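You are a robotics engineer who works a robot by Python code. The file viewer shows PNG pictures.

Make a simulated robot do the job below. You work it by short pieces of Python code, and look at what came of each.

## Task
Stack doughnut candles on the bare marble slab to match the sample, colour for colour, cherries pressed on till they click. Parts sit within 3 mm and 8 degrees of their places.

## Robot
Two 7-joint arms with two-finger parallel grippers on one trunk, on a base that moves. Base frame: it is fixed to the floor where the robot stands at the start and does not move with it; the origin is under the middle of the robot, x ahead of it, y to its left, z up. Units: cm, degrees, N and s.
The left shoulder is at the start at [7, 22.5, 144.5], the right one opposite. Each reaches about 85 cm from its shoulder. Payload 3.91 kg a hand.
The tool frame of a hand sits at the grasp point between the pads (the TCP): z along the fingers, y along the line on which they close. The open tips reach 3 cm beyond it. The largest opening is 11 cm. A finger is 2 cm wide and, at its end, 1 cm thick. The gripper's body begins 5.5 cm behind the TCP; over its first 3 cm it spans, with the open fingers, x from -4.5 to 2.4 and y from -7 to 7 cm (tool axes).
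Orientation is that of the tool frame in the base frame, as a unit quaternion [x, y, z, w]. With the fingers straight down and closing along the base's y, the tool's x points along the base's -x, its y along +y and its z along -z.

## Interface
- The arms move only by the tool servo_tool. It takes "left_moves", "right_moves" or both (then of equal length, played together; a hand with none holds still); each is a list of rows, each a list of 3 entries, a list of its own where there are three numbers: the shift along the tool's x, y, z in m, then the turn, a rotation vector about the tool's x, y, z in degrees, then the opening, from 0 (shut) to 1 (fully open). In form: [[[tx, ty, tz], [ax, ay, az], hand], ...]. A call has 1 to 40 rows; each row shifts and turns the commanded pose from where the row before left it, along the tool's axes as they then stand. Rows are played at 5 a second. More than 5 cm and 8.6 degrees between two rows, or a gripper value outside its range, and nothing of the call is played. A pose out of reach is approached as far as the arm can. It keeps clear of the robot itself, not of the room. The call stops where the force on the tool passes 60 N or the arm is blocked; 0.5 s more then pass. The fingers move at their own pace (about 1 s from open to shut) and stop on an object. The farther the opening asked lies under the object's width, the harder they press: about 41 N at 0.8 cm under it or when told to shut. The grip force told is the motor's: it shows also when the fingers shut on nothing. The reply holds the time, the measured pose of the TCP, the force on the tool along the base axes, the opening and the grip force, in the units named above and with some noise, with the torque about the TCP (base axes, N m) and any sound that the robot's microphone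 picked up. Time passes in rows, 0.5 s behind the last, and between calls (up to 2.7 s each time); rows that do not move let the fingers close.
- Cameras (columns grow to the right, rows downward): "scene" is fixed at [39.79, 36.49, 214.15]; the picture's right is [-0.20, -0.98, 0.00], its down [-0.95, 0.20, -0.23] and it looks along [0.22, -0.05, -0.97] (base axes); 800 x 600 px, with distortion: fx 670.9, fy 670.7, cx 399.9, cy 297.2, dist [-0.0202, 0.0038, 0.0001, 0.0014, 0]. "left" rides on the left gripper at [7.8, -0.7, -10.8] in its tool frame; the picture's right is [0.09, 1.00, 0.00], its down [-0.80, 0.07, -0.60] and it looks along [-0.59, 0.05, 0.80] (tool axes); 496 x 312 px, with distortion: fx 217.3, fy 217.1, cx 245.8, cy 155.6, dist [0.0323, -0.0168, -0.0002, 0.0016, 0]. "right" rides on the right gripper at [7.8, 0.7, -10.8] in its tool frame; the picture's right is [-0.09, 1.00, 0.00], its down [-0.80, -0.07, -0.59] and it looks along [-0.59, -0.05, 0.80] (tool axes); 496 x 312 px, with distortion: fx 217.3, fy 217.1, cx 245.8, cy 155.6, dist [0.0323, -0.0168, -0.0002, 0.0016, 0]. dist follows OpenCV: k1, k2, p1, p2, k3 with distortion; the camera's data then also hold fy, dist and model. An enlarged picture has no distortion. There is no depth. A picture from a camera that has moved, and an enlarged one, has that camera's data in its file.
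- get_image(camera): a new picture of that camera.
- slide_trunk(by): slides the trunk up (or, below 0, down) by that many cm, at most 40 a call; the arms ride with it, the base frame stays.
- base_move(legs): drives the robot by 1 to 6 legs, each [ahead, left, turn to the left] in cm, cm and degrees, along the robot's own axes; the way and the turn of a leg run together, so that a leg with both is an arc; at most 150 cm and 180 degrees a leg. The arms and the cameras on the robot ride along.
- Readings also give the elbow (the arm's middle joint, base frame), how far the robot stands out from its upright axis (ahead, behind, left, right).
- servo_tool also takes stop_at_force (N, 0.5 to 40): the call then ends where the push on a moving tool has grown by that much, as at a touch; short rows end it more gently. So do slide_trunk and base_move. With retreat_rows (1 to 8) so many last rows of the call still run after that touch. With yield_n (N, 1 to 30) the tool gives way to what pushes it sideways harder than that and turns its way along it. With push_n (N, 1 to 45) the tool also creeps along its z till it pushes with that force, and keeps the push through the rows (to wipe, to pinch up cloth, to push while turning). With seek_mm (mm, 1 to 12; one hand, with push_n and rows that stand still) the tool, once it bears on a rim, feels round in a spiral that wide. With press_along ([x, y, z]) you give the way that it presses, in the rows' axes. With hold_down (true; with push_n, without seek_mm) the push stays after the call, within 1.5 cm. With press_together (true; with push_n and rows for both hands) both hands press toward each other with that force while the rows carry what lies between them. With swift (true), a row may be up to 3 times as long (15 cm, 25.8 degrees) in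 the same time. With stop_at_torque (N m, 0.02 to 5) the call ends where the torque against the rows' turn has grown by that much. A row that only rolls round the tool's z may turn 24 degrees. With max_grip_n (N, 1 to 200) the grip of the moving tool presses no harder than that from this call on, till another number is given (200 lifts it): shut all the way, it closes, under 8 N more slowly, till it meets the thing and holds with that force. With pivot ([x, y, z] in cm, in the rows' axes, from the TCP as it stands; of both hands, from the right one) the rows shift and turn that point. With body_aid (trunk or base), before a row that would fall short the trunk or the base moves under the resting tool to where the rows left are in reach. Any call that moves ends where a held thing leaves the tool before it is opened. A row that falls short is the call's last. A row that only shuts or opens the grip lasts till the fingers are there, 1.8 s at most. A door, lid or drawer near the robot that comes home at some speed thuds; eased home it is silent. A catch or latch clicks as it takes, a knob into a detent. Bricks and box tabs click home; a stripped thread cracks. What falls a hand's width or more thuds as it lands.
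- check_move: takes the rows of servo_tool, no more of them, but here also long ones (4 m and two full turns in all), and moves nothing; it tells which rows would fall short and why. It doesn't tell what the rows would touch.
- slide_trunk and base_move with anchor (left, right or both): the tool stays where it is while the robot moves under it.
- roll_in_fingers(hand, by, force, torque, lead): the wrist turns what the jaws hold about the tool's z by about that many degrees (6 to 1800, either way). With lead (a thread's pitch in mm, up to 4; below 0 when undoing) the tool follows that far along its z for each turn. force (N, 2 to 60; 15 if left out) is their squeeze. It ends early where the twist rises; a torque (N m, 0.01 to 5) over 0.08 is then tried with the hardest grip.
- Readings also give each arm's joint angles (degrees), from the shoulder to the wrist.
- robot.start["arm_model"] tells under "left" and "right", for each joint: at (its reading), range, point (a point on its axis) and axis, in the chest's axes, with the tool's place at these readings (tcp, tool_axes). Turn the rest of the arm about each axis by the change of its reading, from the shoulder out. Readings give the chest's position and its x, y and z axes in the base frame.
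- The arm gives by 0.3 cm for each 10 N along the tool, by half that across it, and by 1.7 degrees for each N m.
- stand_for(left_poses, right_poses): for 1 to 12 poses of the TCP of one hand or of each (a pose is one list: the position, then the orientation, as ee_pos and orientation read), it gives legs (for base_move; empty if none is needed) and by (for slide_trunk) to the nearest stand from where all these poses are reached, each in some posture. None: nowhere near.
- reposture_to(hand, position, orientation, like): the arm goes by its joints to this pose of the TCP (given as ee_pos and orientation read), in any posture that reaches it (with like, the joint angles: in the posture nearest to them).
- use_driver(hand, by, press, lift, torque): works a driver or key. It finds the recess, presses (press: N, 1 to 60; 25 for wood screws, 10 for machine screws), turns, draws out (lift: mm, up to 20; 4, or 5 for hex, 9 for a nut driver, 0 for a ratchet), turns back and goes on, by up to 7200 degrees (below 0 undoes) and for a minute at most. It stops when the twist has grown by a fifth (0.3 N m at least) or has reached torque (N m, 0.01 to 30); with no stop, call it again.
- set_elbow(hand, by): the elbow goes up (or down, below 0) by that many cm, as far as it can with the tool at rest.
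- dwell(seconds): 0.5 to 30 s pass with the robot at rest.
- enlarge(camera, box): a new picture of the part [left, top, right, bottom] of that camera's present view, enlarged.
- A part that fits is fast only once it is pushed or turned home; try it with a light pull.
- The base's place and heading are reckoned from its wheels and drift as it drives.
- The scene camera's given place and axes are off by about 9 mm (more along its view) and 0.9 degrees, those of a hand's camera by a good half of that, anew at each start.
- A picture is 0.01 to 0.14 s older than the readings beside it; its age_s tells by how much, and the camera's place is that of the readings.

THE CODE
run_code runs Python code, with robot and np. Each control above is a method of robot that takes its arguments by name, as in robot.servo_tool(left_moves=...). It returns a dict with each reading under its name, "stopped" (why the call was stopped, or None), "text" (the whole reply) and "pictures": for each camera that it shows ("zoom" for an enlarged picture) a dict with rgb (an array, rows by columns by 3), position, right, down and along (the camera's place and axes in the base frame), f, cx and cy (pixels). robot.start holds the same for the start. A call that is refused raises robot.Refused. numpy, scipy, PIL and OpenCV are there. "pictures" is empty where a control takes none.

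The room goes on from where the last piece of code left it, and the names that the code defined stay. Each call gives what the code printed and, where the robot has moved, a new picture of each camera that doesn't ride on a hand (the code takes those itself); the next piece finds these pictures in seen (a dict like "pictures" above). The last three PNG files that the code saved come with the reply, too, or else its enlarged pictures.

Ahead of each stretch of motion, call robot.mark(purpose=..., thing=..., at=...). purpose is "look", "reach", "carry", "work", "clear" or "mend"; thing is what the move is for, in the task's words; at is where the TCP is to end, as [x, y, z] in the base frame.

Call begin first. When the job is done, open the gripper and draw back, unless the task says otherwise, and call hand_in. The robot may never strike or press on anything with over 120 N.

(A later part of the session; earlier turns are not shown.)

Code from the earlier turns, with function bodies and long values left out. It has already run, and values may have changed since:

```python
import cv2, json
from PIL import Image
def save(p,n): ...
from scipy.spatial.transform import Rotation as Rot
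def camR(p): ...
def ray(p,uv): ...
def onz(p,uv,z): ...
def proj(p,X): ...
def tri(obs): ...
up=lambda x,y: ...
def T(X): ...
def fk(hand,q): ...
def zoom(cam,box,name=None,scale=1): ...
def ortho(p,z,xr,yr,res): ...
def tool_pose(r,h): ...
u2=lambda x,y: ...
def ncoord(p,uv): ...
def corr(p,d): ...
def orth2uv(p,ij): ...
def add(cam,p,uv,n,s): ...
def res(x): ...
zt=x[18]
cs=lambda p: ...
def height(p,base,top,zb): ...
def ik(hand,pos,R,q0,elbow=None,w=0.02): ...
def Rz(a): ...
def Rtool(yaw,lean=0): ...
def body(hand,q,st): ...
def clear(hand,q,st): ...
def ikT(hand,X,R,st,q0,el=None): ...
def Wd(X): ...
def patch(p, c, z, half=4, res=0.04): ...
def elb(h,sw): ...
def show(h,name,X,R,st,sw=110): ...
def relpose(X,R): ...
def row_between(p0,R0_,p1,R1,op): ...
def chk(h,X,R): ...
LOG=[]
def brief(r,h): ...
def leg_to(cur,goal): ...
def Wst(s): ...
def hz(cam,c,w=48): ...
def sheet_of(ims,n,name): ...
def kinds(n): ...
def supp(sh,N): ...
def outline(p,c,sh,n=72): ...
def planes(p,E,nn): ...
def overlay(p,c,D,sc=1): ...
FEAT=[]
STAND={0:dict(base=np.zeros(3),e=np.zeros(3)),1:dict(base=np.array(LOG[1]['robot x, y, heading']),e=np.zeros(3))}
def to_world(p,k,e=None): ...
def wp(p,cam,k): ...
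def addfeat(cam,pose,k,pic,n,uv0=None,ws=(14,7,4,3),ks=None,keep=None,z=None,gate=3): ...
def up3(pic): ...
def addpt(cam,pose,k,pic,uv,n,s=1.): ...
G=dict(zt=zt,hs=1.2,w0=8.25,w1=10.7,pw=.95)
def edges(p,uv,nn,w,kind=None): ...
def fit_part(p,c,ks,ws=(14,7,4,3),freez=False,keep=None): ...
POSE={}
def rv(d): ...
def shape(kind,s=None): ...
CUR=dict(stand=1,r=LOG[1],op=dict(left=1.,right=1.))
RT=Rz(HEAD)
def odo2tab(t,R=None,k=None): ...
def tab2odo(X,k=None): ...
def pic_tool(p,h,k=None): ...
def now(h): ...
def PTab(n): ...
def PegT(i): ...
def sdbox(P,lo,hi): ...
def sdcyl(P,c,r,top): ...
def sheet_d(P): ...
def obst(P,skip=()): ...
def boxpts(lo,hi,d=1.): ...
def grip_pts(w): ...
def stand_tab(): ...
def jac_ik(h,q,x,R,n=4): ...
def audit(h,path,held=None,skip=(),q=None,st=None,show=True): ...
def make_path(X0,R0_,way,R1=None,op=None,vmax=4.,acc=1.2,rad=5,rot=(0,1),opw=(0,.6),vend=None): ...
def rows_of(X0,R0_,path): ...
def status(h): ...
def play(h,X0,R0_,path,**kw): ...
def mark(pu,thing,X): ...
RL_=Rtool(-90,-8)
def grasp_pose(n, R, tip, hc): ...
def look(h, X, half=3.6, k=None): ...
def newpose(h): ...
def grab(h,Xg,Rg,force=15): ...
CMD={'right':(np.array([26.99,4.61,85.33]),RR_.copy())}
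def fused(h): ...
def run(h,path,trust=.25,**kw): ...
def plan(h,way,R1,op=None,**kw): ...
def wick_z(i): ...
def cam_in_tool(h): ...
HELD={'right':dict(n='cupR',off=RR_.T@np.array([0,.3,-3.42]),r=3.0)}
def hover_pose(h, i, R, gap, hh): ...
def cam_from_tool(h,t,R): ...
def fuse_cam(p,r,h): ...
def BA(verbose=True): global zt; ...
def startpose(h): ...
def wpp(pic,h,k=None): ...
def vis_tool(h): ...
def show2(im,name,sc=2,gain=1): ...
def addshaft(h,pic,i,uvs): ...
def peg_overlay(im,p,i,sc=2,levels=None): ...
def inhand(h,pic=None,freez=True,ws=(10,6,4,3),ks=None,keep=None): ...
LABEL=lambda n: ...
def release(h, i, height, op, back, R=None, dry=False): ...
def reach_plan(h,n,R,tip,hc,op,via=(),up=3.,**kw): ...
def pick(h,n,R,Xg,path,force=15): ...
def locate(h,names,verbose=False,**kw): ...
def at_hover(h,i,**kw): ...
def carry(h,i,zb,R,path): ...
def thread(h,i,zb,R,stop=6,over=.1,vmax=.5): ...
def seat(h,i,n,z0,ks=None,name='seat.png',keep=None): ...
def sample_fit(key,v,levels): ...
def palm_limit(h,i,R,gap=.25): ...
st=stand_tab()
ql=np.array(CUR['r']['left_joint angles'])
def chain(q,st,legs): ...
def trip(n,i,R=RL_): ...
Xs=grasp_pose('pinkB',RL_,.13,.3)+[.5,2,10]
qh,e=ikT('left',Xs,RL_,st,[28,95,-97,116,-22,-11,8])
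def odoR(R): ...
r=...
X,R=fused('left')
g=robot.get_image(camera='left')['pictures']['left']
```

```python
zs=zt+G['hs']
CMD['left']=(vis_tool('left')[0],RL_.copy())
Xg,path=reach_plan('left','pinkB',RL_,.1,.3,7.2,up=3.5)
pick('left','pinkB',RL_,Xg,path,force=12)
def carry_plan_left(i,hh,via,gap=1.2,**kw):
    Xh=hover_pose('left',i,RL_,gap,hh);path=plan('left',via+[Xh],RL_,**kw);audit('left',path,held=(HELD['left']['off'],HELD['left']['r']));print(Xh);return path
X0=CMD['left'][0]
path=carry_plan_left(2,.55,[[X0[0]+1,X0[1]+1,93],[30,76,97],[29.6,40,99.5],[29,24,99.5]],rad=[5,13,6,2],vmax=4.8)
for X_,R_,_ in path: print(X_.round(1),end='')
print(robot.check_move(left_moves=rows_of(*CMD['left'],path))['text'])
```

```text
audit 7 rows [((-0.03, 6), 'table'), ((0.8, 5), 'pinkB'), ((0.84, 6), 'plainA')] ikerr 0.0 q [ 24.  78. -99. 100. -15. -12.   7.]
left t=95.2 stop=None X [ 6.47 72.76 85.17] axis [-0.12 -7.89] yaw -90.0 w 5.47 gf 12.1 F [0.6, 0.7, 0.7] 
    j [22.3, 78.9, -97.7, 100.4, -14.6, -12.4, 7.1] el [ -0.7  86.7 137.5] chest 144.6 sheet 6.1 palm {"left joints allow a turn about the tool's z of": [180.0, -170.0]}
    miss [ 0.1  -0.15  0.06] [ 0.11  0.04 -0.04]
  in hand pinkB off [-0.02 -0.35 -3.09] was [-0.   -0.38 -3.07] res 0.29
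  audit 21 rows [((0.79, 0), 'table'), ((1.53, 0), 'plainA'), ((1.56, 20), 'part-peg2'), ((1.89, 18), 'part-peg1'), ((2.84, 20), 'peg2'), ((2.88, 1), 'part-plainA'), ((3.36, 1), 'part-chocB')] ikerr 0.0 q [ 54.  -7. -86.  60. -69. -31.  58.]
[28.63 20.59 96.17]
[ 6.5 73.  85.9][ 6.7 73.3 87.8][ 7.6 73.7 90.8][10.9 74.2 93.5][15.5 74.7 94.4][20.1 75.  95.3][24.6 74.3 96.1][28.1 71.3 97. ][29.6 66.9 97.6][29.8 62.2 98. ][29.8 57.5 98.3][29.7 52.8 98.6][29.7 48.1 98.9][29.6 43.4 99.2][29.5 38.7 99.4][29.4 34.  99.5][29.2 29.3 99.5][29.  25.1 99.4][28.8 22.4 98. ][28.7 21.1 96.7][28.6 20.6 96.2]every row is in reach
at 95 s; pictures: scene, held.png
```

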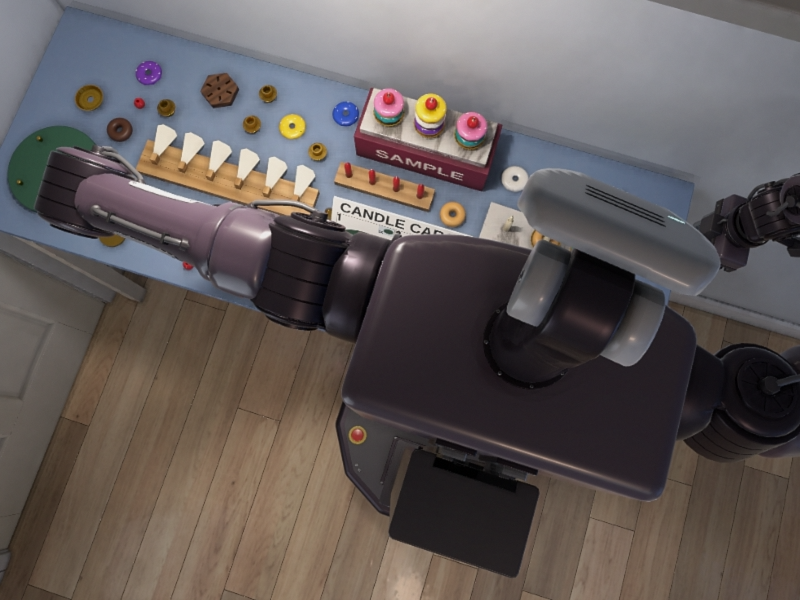

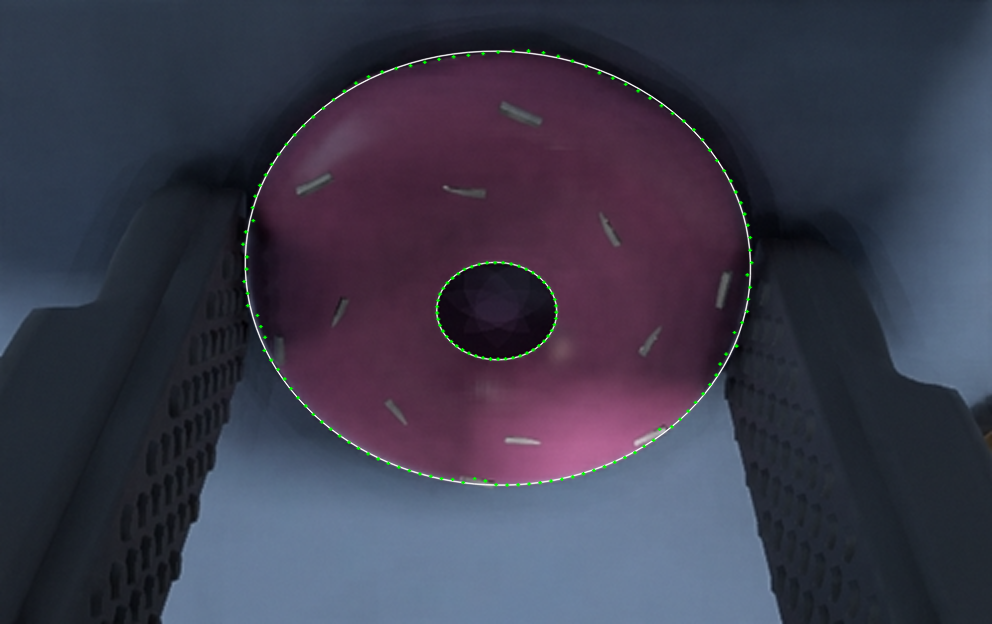

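```python
carry('left',2,zs+4.35,RL_,path)
g=robot.get_image(camera='left')['pictures']['left'];Image.fromarray(up3(g)['rgb']).save('left.png')
locate('left',['green']);pA=look('left',np.r_[PegT(2),wick_z(2)],3.3);p=at_hover('left',2,pic=pA)
def pegview(h,i,name,dz=0,half=2):
    pic=look(h,np.r_[PegT(i),wick_z(i)+dz],half);Image.fromarray(peg_overlay(cv2.resize(pic['rgb'],None,fx=2,fy=2,interpolation=cv2.INTER_CUBIC),wpp(pic,h),i)).save(name);return pic
pB=pegview('left',1,'B.png')
```

```text
left t=100.4 stop=None X [28.63 20.5  96.07] axis [-0.12 -7.77] yaw -90.1 w 5.47 gf 12.2 F [-0.5, 1.0, 0.3] 
    j [57.5, -6.8, -91.4, 62.7, -67.9, -26.2, 62.7] el [ 21.2  52.  128.4] chest 144.4 sheet 3.7 palm {"left joints allow a turn about the tool's z of": [190.0, -140.0]}
    miss [ 0.02  0.02 -0.09] [ 0.2   0.08 -0.09]
   green [ 0.07 -0.23 -0.12]
BA pegs [array([29.36, 34.86]), array([29.03, 26.9 ]), array([28.7 , 18.93])] zt 81.96 bad []
  vis [28.63 20.63 96.07] cmd [28.64 20.59 96.14]
  in hand pinkB off [-0.02 -0.35 -3.09] was [-0.02 -0.34 -3.09] res 0.41
at 100 s; pictures: scene, marks.png, held.png, B.png
```

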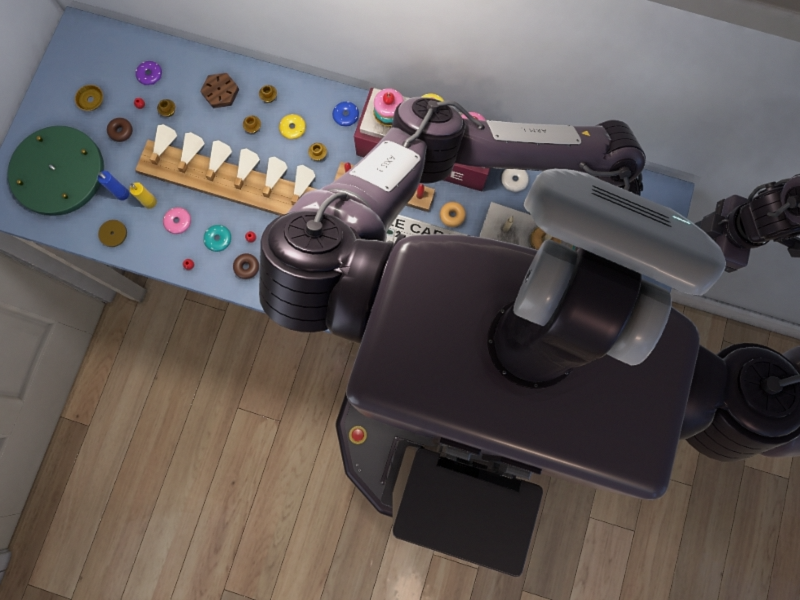

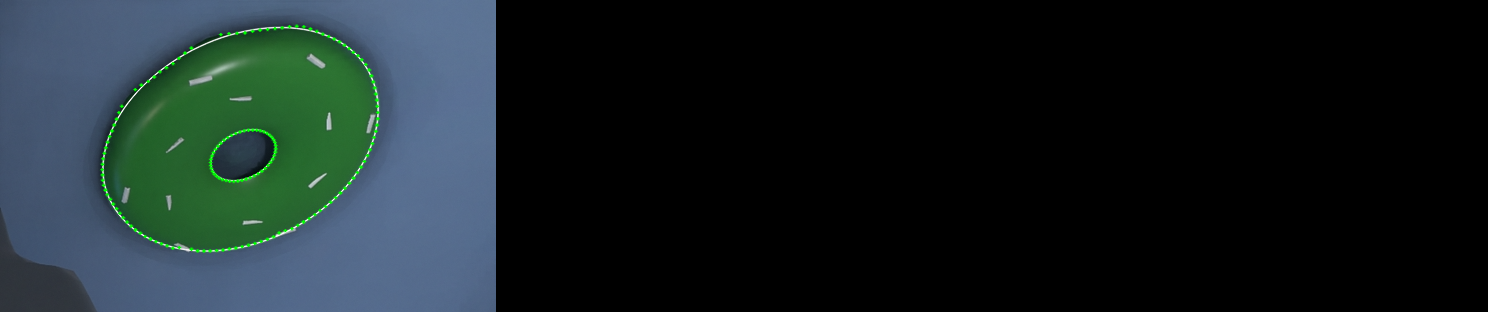

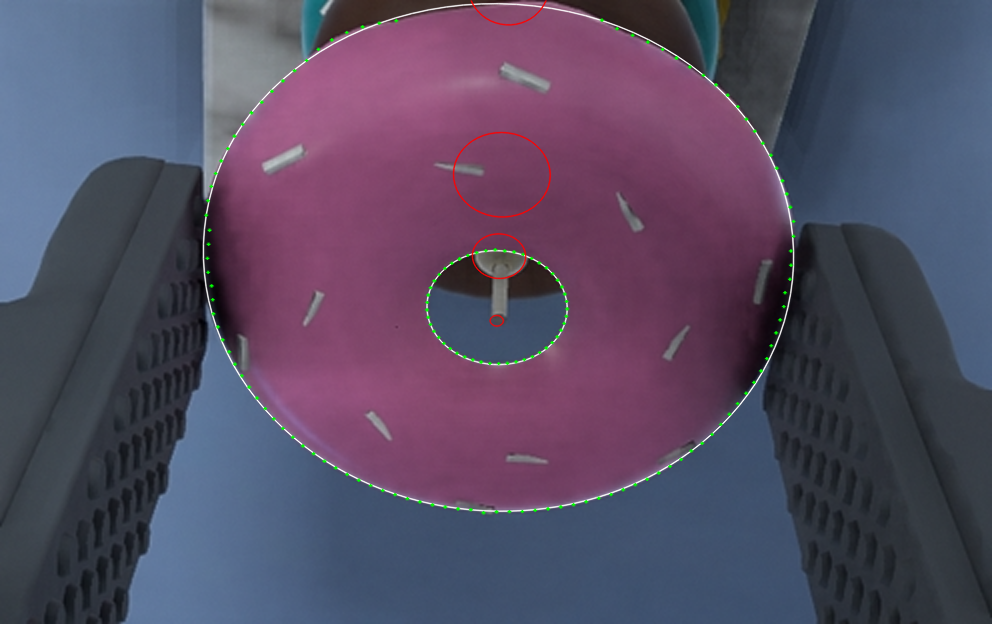

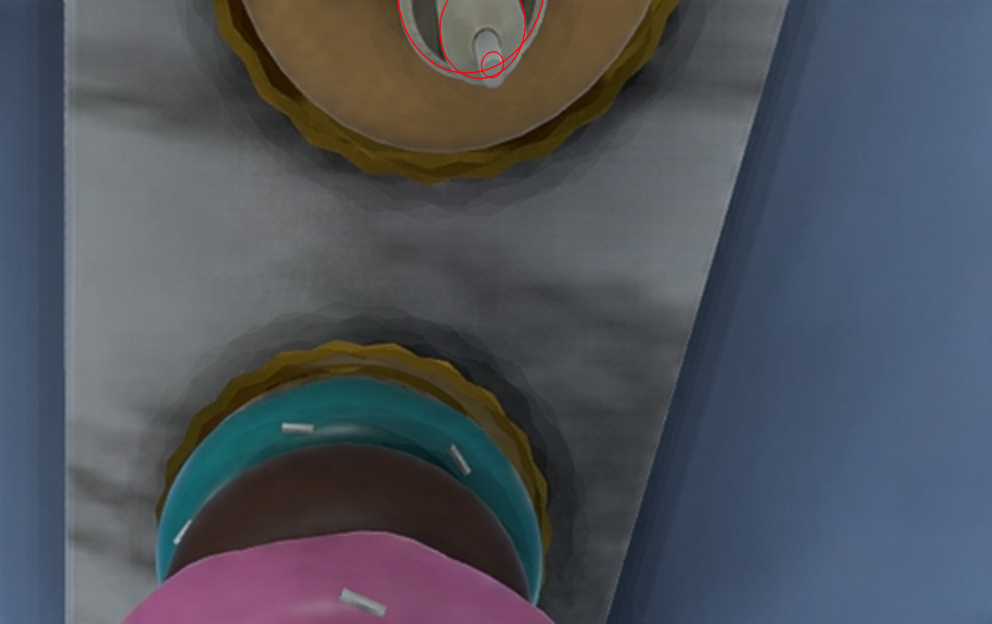

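```python
def addw(h,pic,i,uv,s=.8): addpt(h,CUR['pose'+h],CUR['stand'],pic,u2(*uv),f'wick{i}',s)
addw('left',pA,2,(499.5,321));addw('left',pB,1,(492.5,75),1.)
BA();zs=zt+G['hs'];p=at_hover('left',2,pic=pA)
r=thread('left',2,zs+4.36,RL_,stop=4,over=0.03)
```

```text
calscene [-1.23  0.38  0.23  0.14  1.9   2.81] +- [0.06 0.05 0.09 0.13 0.14 0.08]
calleft [ 0.33  0.13 -0.5   0.04  0.25  1.26] +- [0.08 0.07 0.06 0.02 0.03 0.03]
calright [ 0.25  0.04 -0.38  0.18 -0.03 -0.85] +- [0.05 0.05 0.04 0.02 0.02 0.04]
st1 [-0.19  0.04 -0.05] +- [0.07 0.06 0.09]
G [81.96  1.92  8.   10.46  0.95  0.58] +- [0.04 0.05 0.04 0.05 0.01 0.  ]
{'d_R': 2.11, 'd_a': 0.48, 'd_b': 0.87, 'i_R': 1.74, 'i_a': 1.04, 'i_b': 0.8, 'i_h': 0.1, 'i_bd': 0.12, 'ih_r': 0.65, 'ih_h': 0.55, 'c_r': 2.98, 'c_h': 0.9, 'ch_r': 0.63, 'ch_h': 0.16, 'k_a': 1.09, 'k_b': 1.11, 'k_h': 0.81, 'kh_r': 0.33, 'kh_h': 1.75, 'd_h': 0.91}
BA pegs [array([29.37, 34.85]), array([29.04, 26.88]), array([28.71, 18.93])] zt 81.96 bad []
  in hand pinkB off [-0.02 -0.34 -3.08] was [-0.02 -0.35 -3.09] res 0.42
  audit 12 rows [((-0.21, 11), 'stack2'), ((2.19, 11), 'peg2')] ikerr 0.0 q [ 54. -12. -95.  49. -60. -23.  55.]
left t=103.2 stop=None X [28.71 19.13 91.18] axis [-0.22 -7.82] yaw -90.0 w 5.47 gf 11.5 F [0.3, 0.5, 0.0] 
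    j [53.9, -12.6, -95.0, 49.4, -60.4, -24.0, 55.0] el [ 19.8  49.1 127.3] chest 144.4 sheet 4.6 j6 {"left joints allow a turn about the tool's z of": [100.0, -110.0]}
    miss [ 0.04 -0.1  -0.1 ] [ 0.17  0.14 -0.03]
  bottom at [28.72 18.9   4.3 ] wanted 4.359999999999999
at 103 s; pictures: scene, held.png, seat.png
```

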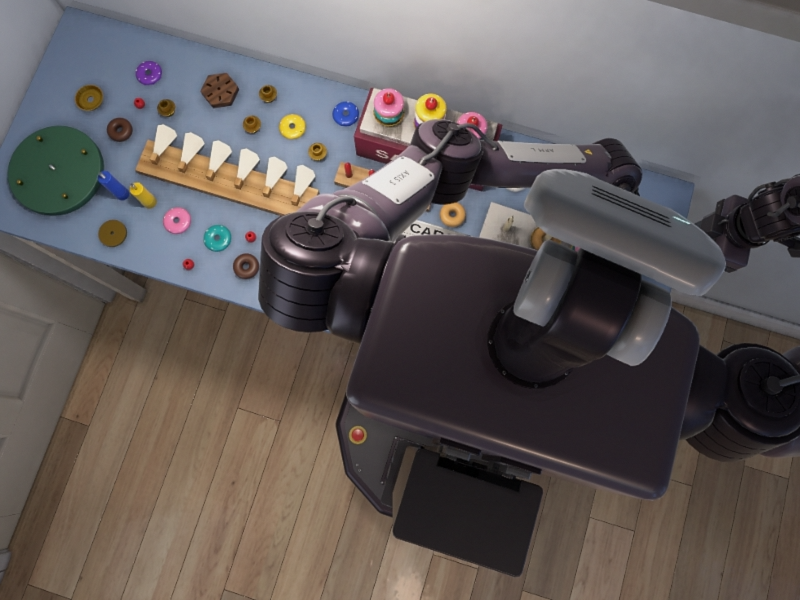

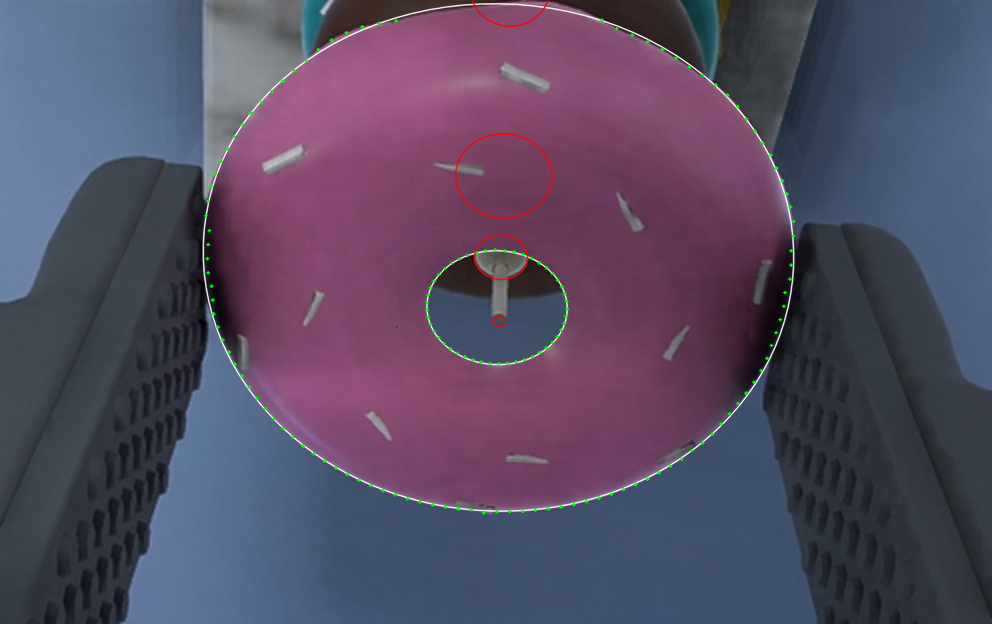

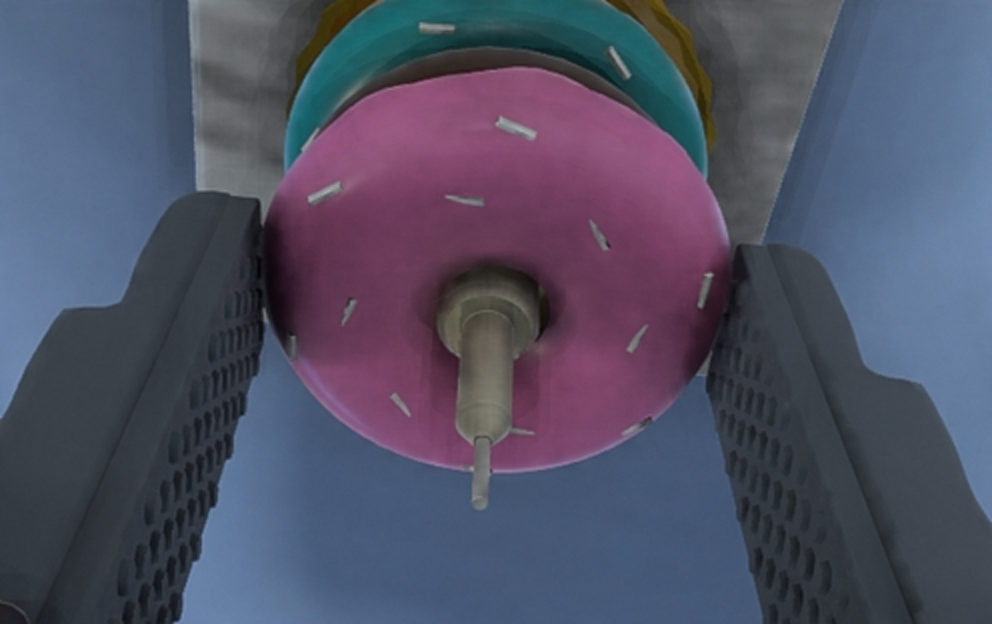

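```python
release('left',2,5.3,7.0,[[0,0,3],[0,2.5,6]])
locate('left',['green']);p=seat('left',2,'pink',4.36)
CMD['left']=(vis_tool('left')[0],CMD['left'][1])
Xg=grasp_pose('cherryB',RL_,.35,.85)
Xh=Xg+[0,0,4]
path=plan('left',[[29.4,30,98.5],[30,76,97],Xh+[0,0,2],Xh],RL_,4.4/11,rad=[4,13,2],vmax=4.8,opw=(.4,.8));audit('left',path+make_path(Xh,RL_,[Xg],RL_,(.4,.4)))
print(robot.check_move(left_moves=rows_of(*CMD['left'],path))['text'])
```

```text
audit 6 rows [((0.48, 0), 'stack2'), ((2.88, 0), 'peg2')] ikerr 0.0 q [ 58.  -4. -90.  66. -70. -26.  63.]
left t=105.3 stop=None X [28.84 21.57 97.35] axis [-0.19 -7.81] yaw -90.1 w 6.95 gf 0.2 F [-0.1, -0.3, -0.6] 
    j [58.5, -4.1, -90.6, 66.8, -69.8, -26.2, 64.4] el [ 22.4  53.5 128.8] chest 144.5 sheet 3.2 palm {"left joints allow a turn about the tool's z of": [210.0, -130.0]}
    miss [ 0.05 -0.13  0.1 ] [ 0.13  0.09 -0.07]
   green [ 0.14 -0.36 -0.02]
BA pegs [array([29.36, 34.85]), array([29.03, 26.88]), array([28.7 , 18.92])] zt 81.98 bad ['prior pol29_:1.7']
  vis [28.76 21.79 97.24] cmd [28.74 21.72 97.29]
  seat pink [0.09 0.04 4.34]
  audit 23 rows [((-0.13, 22), 'chocB'), ((0.22, 22), 'table'), ((1.1, 20), 'cherryB'), ((1.7, 22), 'blades'), ((2.65, 22), 'tealA'), ((2.94, 7), 'box'), ((3.15, 2), 'peg1')] ikerr 0.0 q [  36.   78. -103.   81.  -23.    6.    4.]
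every row is in reach
at 105 s; pictures: scene, marks.png, seat.png
```

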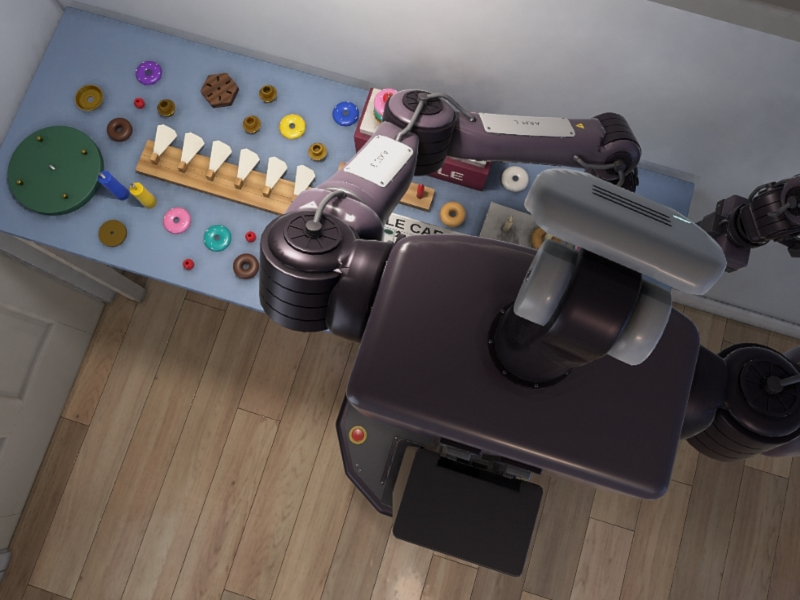

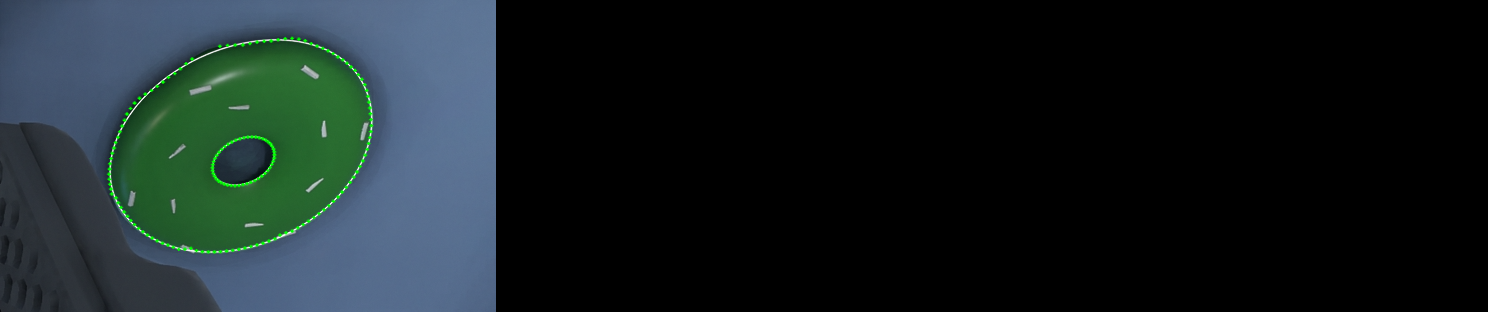

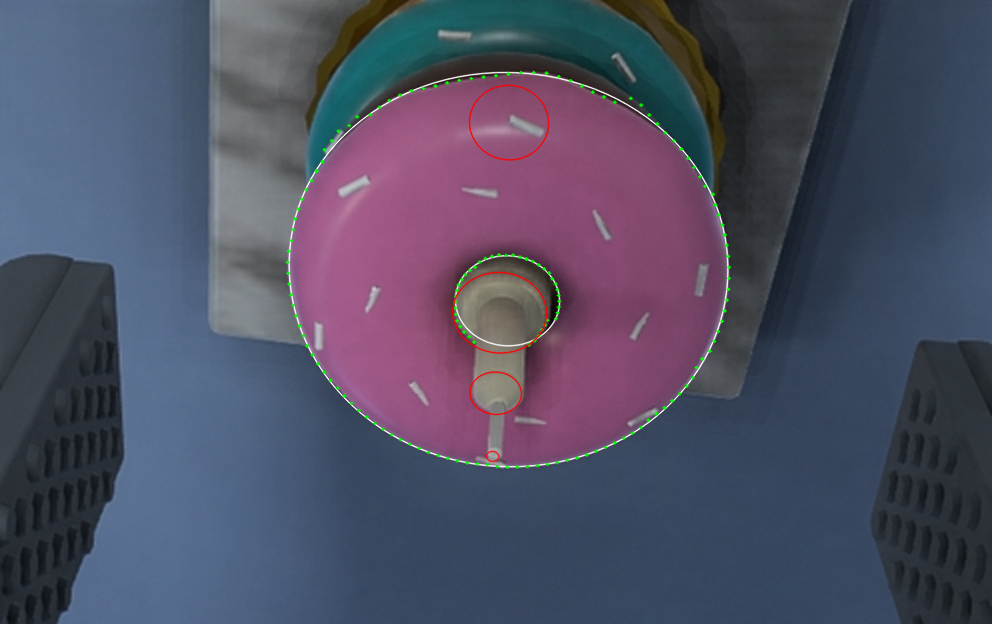

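```python
addw('left',look('left',np.r_[PegT(2),zs+4.36+1.2],3.8),2,(494.5,456),1.5) if False else None
Xg=grasp_pose('cherryC',RL_,.35,.85);Xh=Xg+[0,0,4]
path=plan('left',[[29.2,30,98.5],[29.5,75,97],Xh+[0,0,2],Xh],RL_,4.4/11,rad=[4,11,2],vmax=4.8,opw=(.4,.8));audit('left',path+make_path(Xh,RL_,[Xg],RL_,(.4,.4)))
t_=robot.check_move(left_moves=rows_of(*CMD['left'],path))['text'];print(t_)
assert 'every row' in t_
```

```text
audit 26 rows [((0.22, 25), 'table'), ((1.1, 23), 'cherryC'), ((1.58, 24), 'tealA'), ((3.06, 8), 'box'), ((3.27, 2), 'peg1'), ((3.49, 25), 'pinkA')] ikerr 0.0 q [  30.   81. -113.   69.   -8.   21.    2.]
every row is in reach
at 105 s; pictures: scene
```

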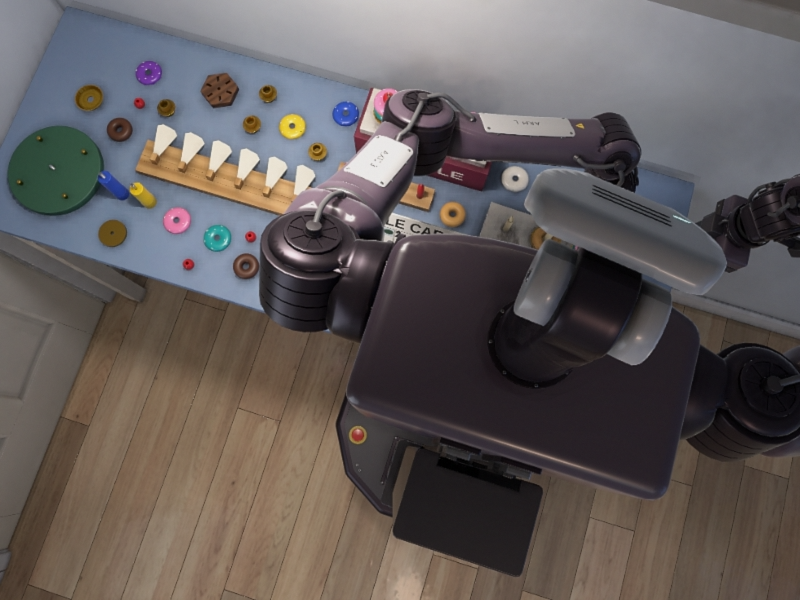

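```python
mark('reach','cherry',Xg);run('left',path)
CMD['left']=(fused('left')[0],CMD['left'][1])
locate('left',['cherryC','tealA','pinkA','chocB','cherryB'],verbose=True)
g=robot.get_image(camera='left')['pictures']['left'];Image.fromarray(up3(g)['rgb']).save('left.png')
```

```text
left t=110.8 stop=None X [ 4.1  93.16 89.54] axis [-0.04 -7.9 ] yaw -90.0 w 4.46 gf 0.1 F [0.4, 0.5, -0.9] 
    j [29.6, 90.4, -106.0, 80.5, -14.0, 17.5, -2.1] el [ -2.7  87.7 142.7] chest 144.4 sheet 26.6 palm {"left joints allow a turn about the tool's z of": [170.0, -170.0]}
    miss [-0.08 -0.07  0.16] [ 0.06  0.03 -0.04]
   cherryC [0.03 0.35 0.69]
   tealA [ 0.06 -0.03  0.07]
   pinkA [-0.01 -0.    0.27]
   chocB [ 0.06 -0.03  0.01]
   cherryB [-3.94  8.86  7.34]
calscene [-1.34  0.4   0.19  0.08  1.7   2.78] +- [0.05 0.05 0.09 0.13 0.14 0.07]
calleft [ 0.49  0.04 -0.58  0.07  0.3   1.24] +- [0.07 0.06 0.05 0.02 0.02 0.03]
calright [ 0.26  0.09 -0.4   0.16 -0.03 -0.86] +- [0.05 0.05 0.04 0.02 0.02 0.03]
st1 [-0.21  0.05 -0.03] +- [0.07 0.06 0.09]
G [81.96  1.92  8.02 10.47  0.95  0.58] +- [0.04 0.05 0.04 0.05 0.01 0.  ]
{'d_R': 2.09, 'd_a': 0.49, 'd_b': 0.88, 'i_R': 1.72, 'i_a': 1.06, 'i_b': 0.79, 'i_h': 0.12, 'i_bd': 0.08, 'ih_r': 0.65, 'ih_h': 0.56, 'c_r': 2.98, 'c_h': 0.91, 'ch_r': 0.63, 'ch_h': 0.16, 'k_a': 1.06, 'k_b': 1.38, 'k_h': 0.91, 'kh_r': 0.33, 'kh_h': 1.84, 'd_h': 0.91}
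BA pegs [array([29.34, 34.86]), array([29.01, 26.89]), array([28.69, 18.92])] zt 81.96 bad ['prior pol30_:4.8', 'S cherryA cherry:1.9', 'lb cherryA cherry:2.0', 'l30_ cherryB cherry:21.2', 'l30_ cherryB khole:60.6']
  vis [ 4.03 93.07 89.52] cmd [ 4.09 93.15 89.45]
at 111 s; pictures: scene, marks.png, left.png
```

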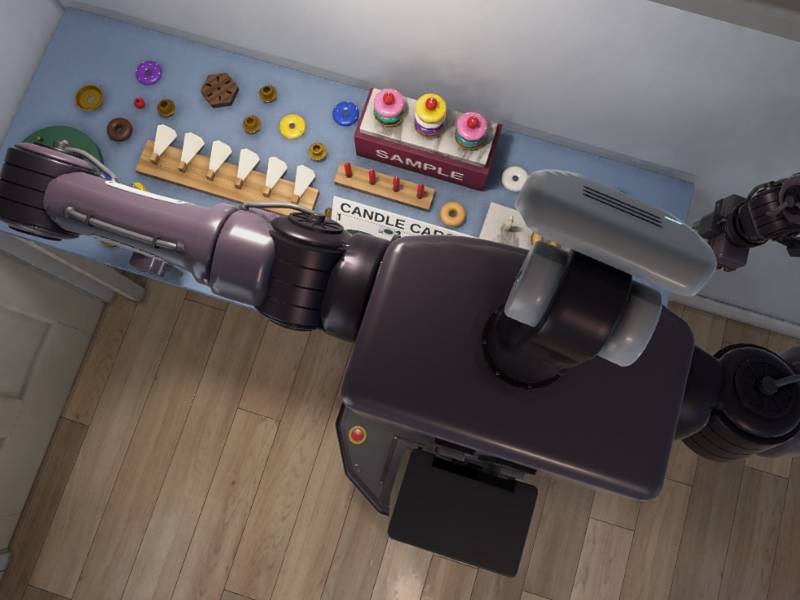

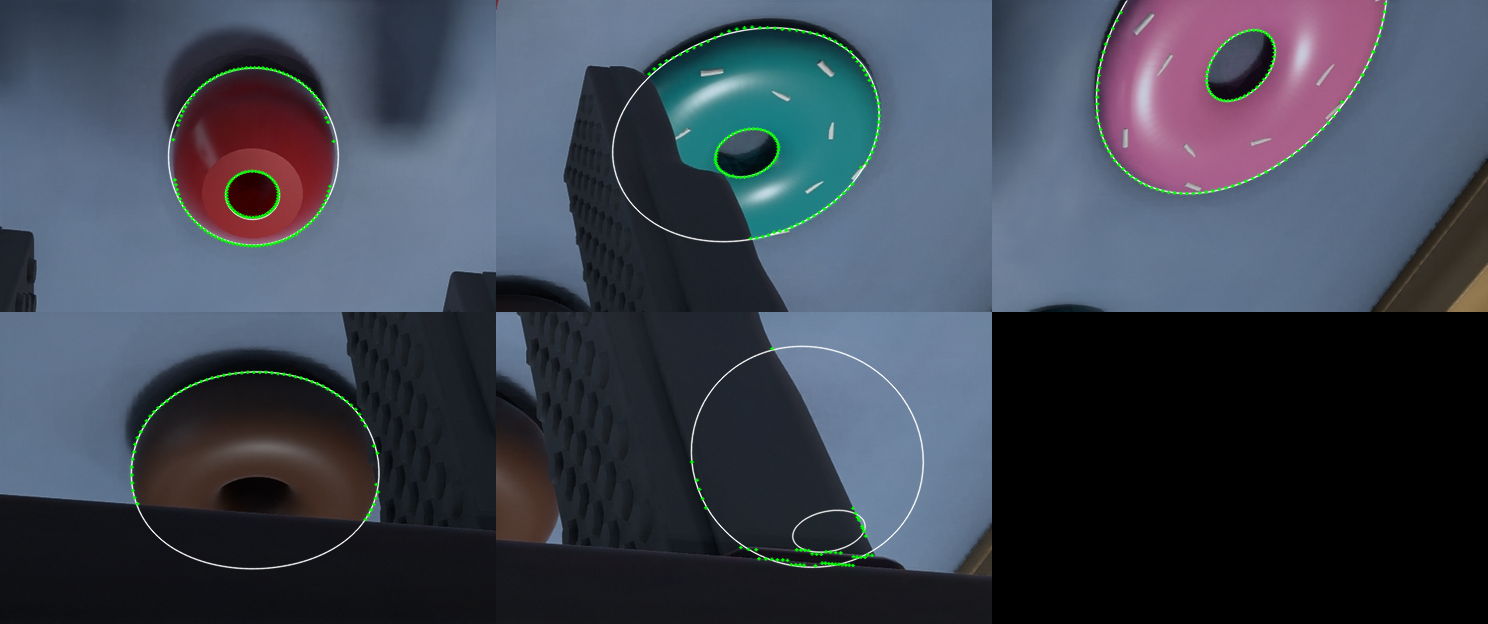

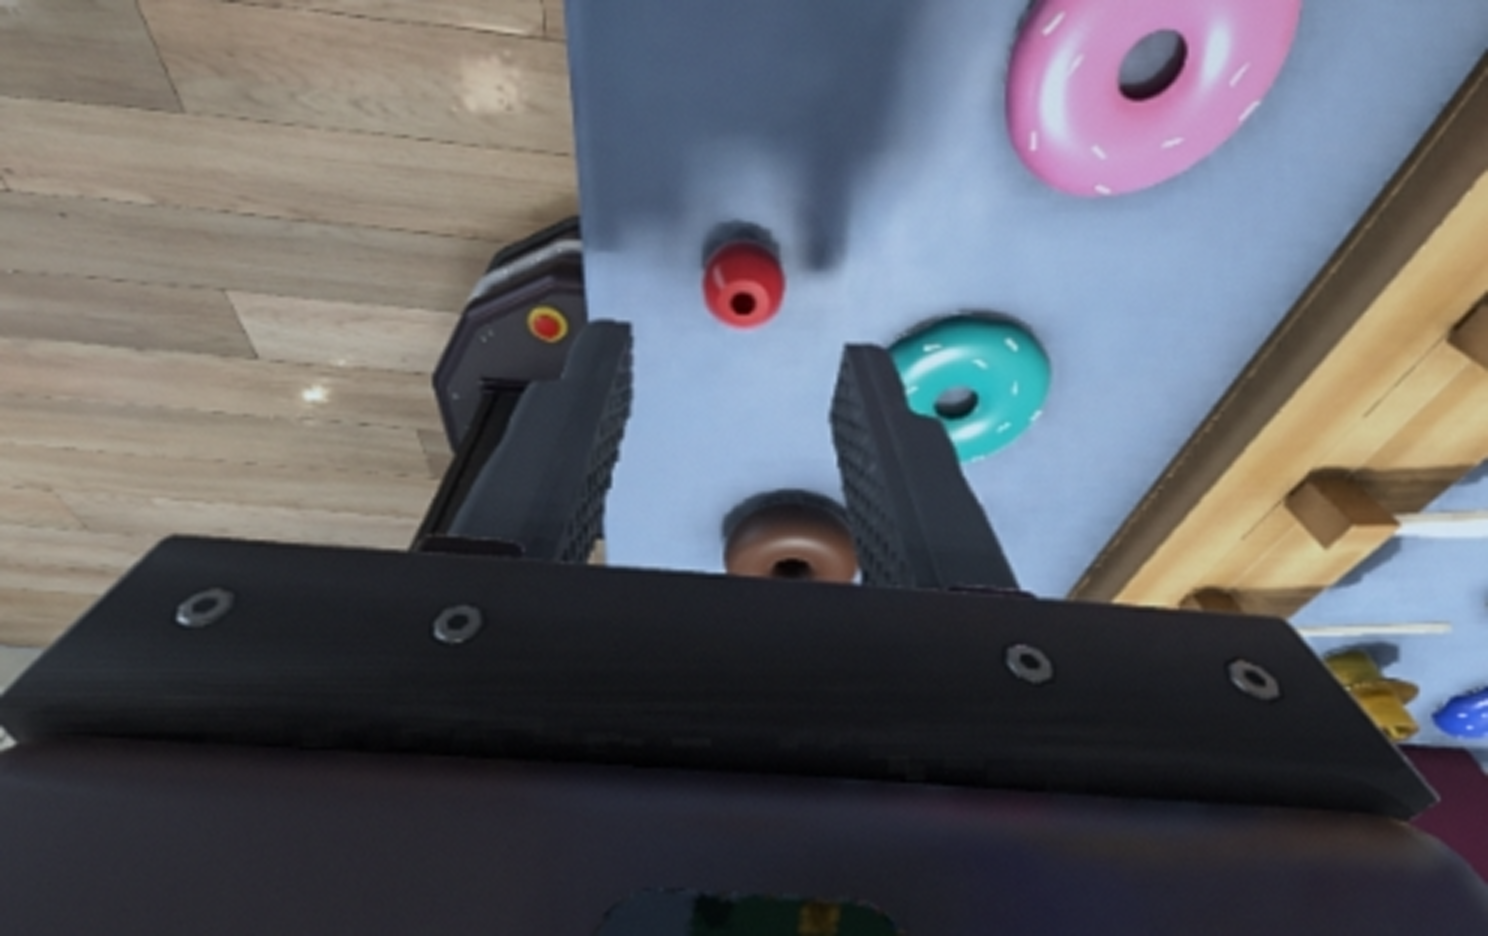

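```python
k=CUR['poseleft'];FEAT[:]=[F for F in FEAT if not(F['pose']==k and F['part']=='cherryB')]
BA(False)
for it in range(2):
    ims=[]
    for F in [F for F in FEAT if 'cherry' in F['part']]:
        p=wp(F['pic'],F['cam'],F['stand']);n=F['part']
        im,c=addfeat(F['cam'],F['pose'],F['stand'],F['pic'],n,None,ws=(7,5,3),gate=4);u_=proj(p,c+[0,0,1]);ims.append(cv2.getRectSubPix(im,(240,240),tuple(map(float,u_))))
    BA(it==1)
sheet_of(ims,5,'marks.png');print(PTab('cherryC'),PTab('cherryB'),vis_tool('left')[0],POSE[k])
def locate(h,names,verbose=False,**kw):
    k=startpose(h);ims=[]
    for n in names:
        try:
            pic=look(h,np.r_[PTab(n),zt+.8],3.3 if 'cherry' not in n else 1.5)
            im,c=addfeat(h,k,CUR['stand'],pic,n,None,**{'ws':(10,6,4,3),**kw});ims.append(im);d=T(c)-np.r_[PTab(n),zt];print('  ',n,d)
        except Exception as e: print('   no fit',n);d=np.ones(3)*9
        if np.abs(d).max()>1.0: FEAT[:]=[F for F in FEAT if not(F['pose']==k and F['part']==n)];print('   dropped',n)
    BA(verbose);print('  vis',vis_tool(h)[0],'cmd',CMD[h][0])
    if ims: sheet_of(ims,3,'marks.png')
```

```text
BA pegs [array([29.39, 34.85]), array([29.06, 26.88]), array([28.72, 18.92])] zt 81.99 bad ['prior pol29_:1.7']
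BA pegs [array([29.39, 34.85]), array([29.05, 26.88]), array([28.72, 18.92])] zt 81.99 bad ['prior pol29_:1.7', 'l30_ cherryC cherry:2.0']
calscene [-1.26  0.44  0.27 -0.    1.81  2.82] +- [0.05 0.05 0.09 0.13 0.14 0.07]
calleft [ 0.23  0.08 -0.55  0.05  0.23  1.24] +- [0.07 0.06 0.05 0.02 0.02 0.03]
calright [ 0.25  0.04 -0.36  0.18 -0.03 -0.88] +- [0.05 0.05 0.04 0.02 0.02 0.03]
st1 [-0.15  0.06 -0.08] +- [0.07 0.06 0.09]
G [81.99  1.92  8.   10.45  0.95  0.58] +- [0.04 0.05 0.04 0.05 0.01 0.  ]
{'d_R': 2.1, 'd_a': 0.49, 'd_b': 0.88, 'i_R': 1.75, 'i_a': 1.03, 'i_b': 0.8, 'i_h': 0.11, 'i_bd': 0.08, 'ih_r': 0.65, 'ih_h': 0.56, 'c_r': 2.98, 'c_h': 0.9, 'ch_r': 0.63, 'ch_h': 0.16, 'k_a': 1.07, 'k_b': 1.18, 'k_h': 0.82, 'kh_r': 0.33, 'kh_h': 1.73, 'd_h': 0.91}
BA pegs [array([29.39, 34.85]), array([29.05, 26.88]), array([28.72, 18.92])] zt 81.99 bad ['prior pol29_:1.7', 'l30_ cherryC cherry:2.0']
[ 4.26 92.88] [13.19 82.99] [ 4.15 93.16 89.45] [-0.06 -0.01 -0.04 -0.01 -0.01  0.  ]
at 111 s; pictures: marks.png
```

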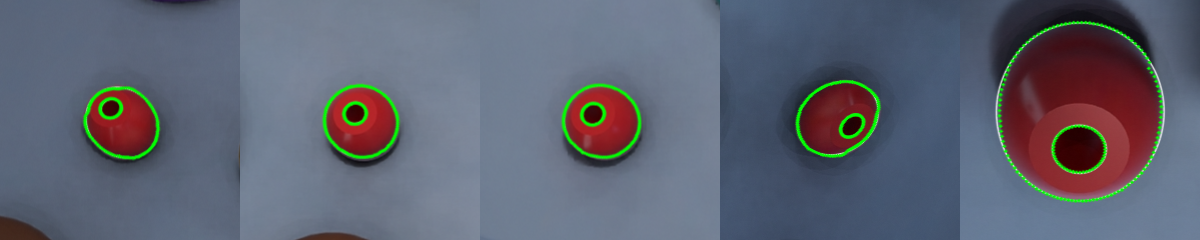

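```python
zs=zt+G['hs']
CMD['left']=(vis_tool('left')[0],CMD['left'][1])
Xg=grasp_pose('cherryC',RL_,.28,.85);path=plan('left',[Xg],RL_,acc=.9,vend=.6);audit('left',path)
pick('left','cherryC',RL_,Xg,path,force=200)
locate('left',['tealA','pinkA'])
X,R=vis_tool('left');HELD['left']['off']=R.T@(np.r_[PTab('cherryC'),zt]-X)
off,im,p=inhand('left',freez=False,ks=['khole'],ws=(8,4,3));Image.fromarray(overlay(p,Wd(X+R@off),[('khole',[],0),('cherry',[],0)],2)).save('held.png')
```

```text
audit 5 rows [((0.15, 4), 'table'), ((1.07, 2), 'cherryC'), ((1.56, 4), 'tealA'), ((3.45, 4), 'pinkA')] ikerr 0.0 q [  27.   81. -108.   71.   -9.   19.    1.]
left t=113.2 stop=None X [ 4.4  93.   85.12] axis [-0.27 -8.15] yaw -90.1 w 1.91 gf 41.4 F [0.0, -0.4, 0.5] 
    j [26.3, 81.7, -107.1, 71.3, -9.5, 19.1, 1.0] el [ -1.   87.1 138.6] chest 144.4 sheet 25.8 j5 {"left joints allow a turn about the tool's z of": [180.0, -170.0]}
    miss [ 0.07 -0.15 -0.1 ] [-0.14  0.25 -0.1 ]
  in hand cherryC off [-0.04 -0.2  -3.15] was [-0.01 -0.35 -3.25] res 1.48
   tealA [ 0.08 -0.13 -0.13]
   pinkA [-0.   -0.08  0.01]
BA pegs [array([29.4 , 34.85]), array([29.06, 26.89]), array([28.73, 18.92])] zt 81.99 bad ['prior pol29_:1.7', 'l30_ cherryC cherry:2.0']
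  vis [ 4.36 93.1  85.19] cmd [ 4.28 93.18 85.22]
  in hand cherryC off [-0.03 -0.3  -3.21] was [-0.08 -0.22 -3.21] res 0.28
at 113 s; pictures: scene, marks.png, held.png
```

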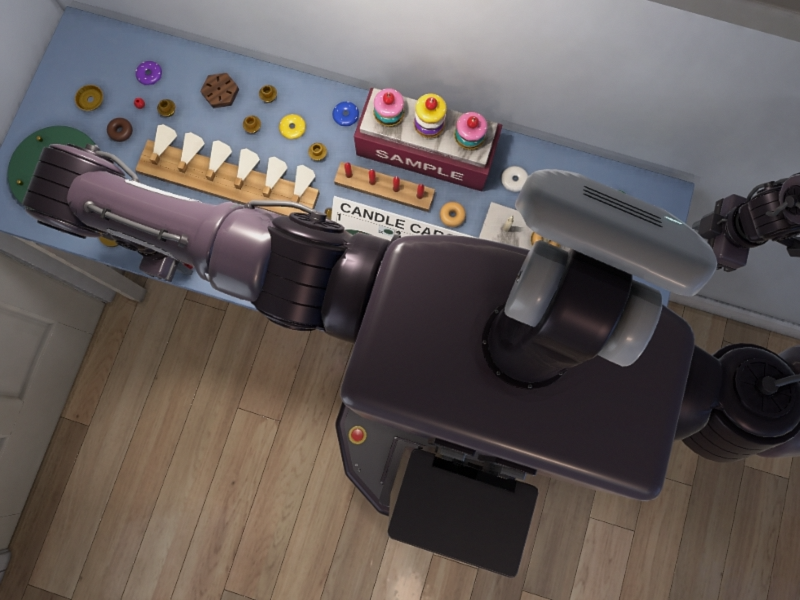

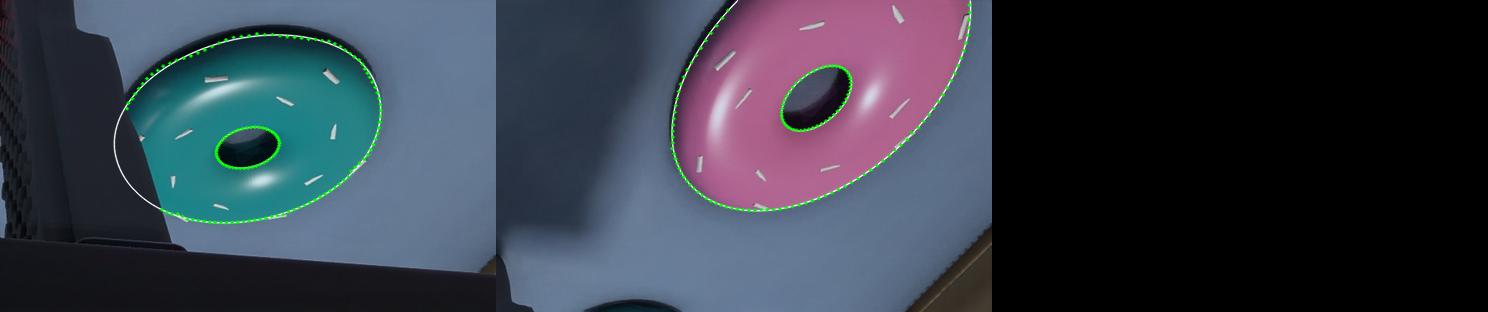

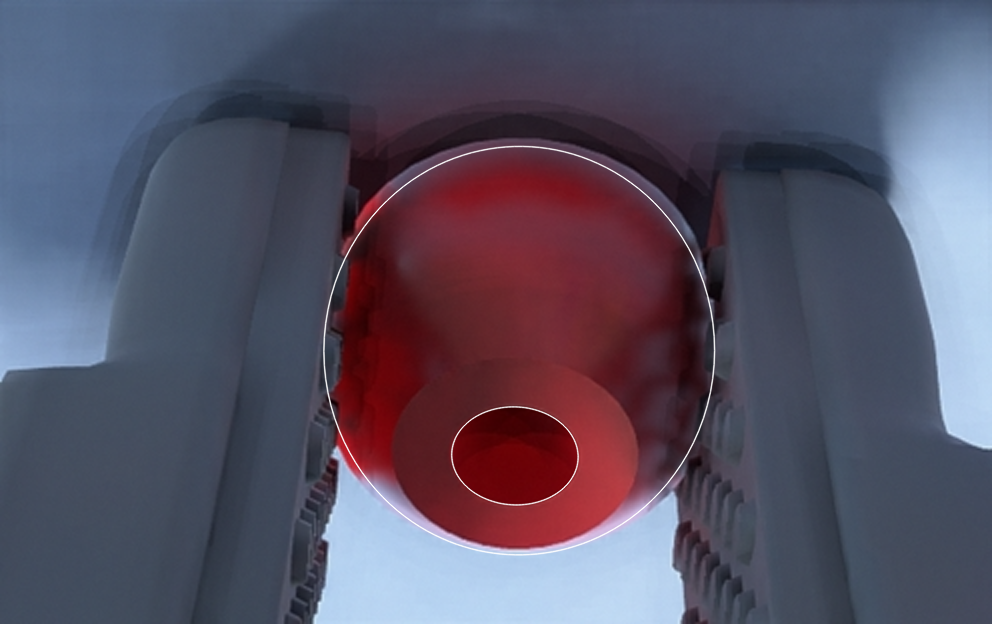

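```python
HELD['left']['off']=RL_.T@np.array([-.03,-.26,-3.21])
CMD['left']=(vis_tool('left')[0],CMD['left'][1]);X0=CMD['left'][0]
Xh=np.r_[PegT(2),wick_z(2)+1.5]-RL_@HELD['left']['off']
path=plan('left',[[X0[0]+1,X0[1]-.6,92],[29.8,76,97],[29.5,40,99.5],[28.9,22,99.5],Xh],RL_,rad=[4,12,6,2],vmax=4.8);audit('left',path,held=(HELD['left']['off'],1.0))
t_=robot.check_move(left_moves=rows_of(*CMD['left'],path))['text'];print(t_);assert 'every row' in t_
carry('left',2,zs+5.3,RL_,path)
startpose('left');pA=look('left',np.r_[PegT(2),wick_z(2)+.6],2);p=wpp(pA,'left');X,R=vis_tool('left')
Image.fromarray(peg_overlay(overlay(p,Wd(X+R@HELD['left']['off']),[('khole',[],0),('cherry',[],0)],2),p,2)).save('held.png');pB=pegview('left',1,'B.png')
```

```text
audit 23 rows [((0.92, 0), 'table'), ((1.5, 22), 'part-peg2'), ((1.87, 22), 'peg2'), ((1.94, 18), 'part-peg1'), ((2.36, 0), 'tealA'), ((2.39, 18), 'peg1')] ikerr 0.0 q [ 57. -10. -89.  57. -68. -27.  60.]
every row is in reach
left t=119.0 stop=None X [28.71 19.26 96.53] axis [-0.3  -7.98] yaw -90.1 w 1.91 gf 41.1 F [0.4, 0.5, 0.6] 
    j [58.4, -9.4, -92.0, 59.8, -67.8, -24.9, 62.9] el [ 21.6  50.5 129.1] chest 144.5 sheet 4.1 palm {"left joints allow a turn about the tool's z of": [170.0, -130.0]}
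    miss [-0.03  0.16 -0.08] [-0.06  0.26 -0.1 ]
at 119 s; pictures: scene, held.png, B.png
```

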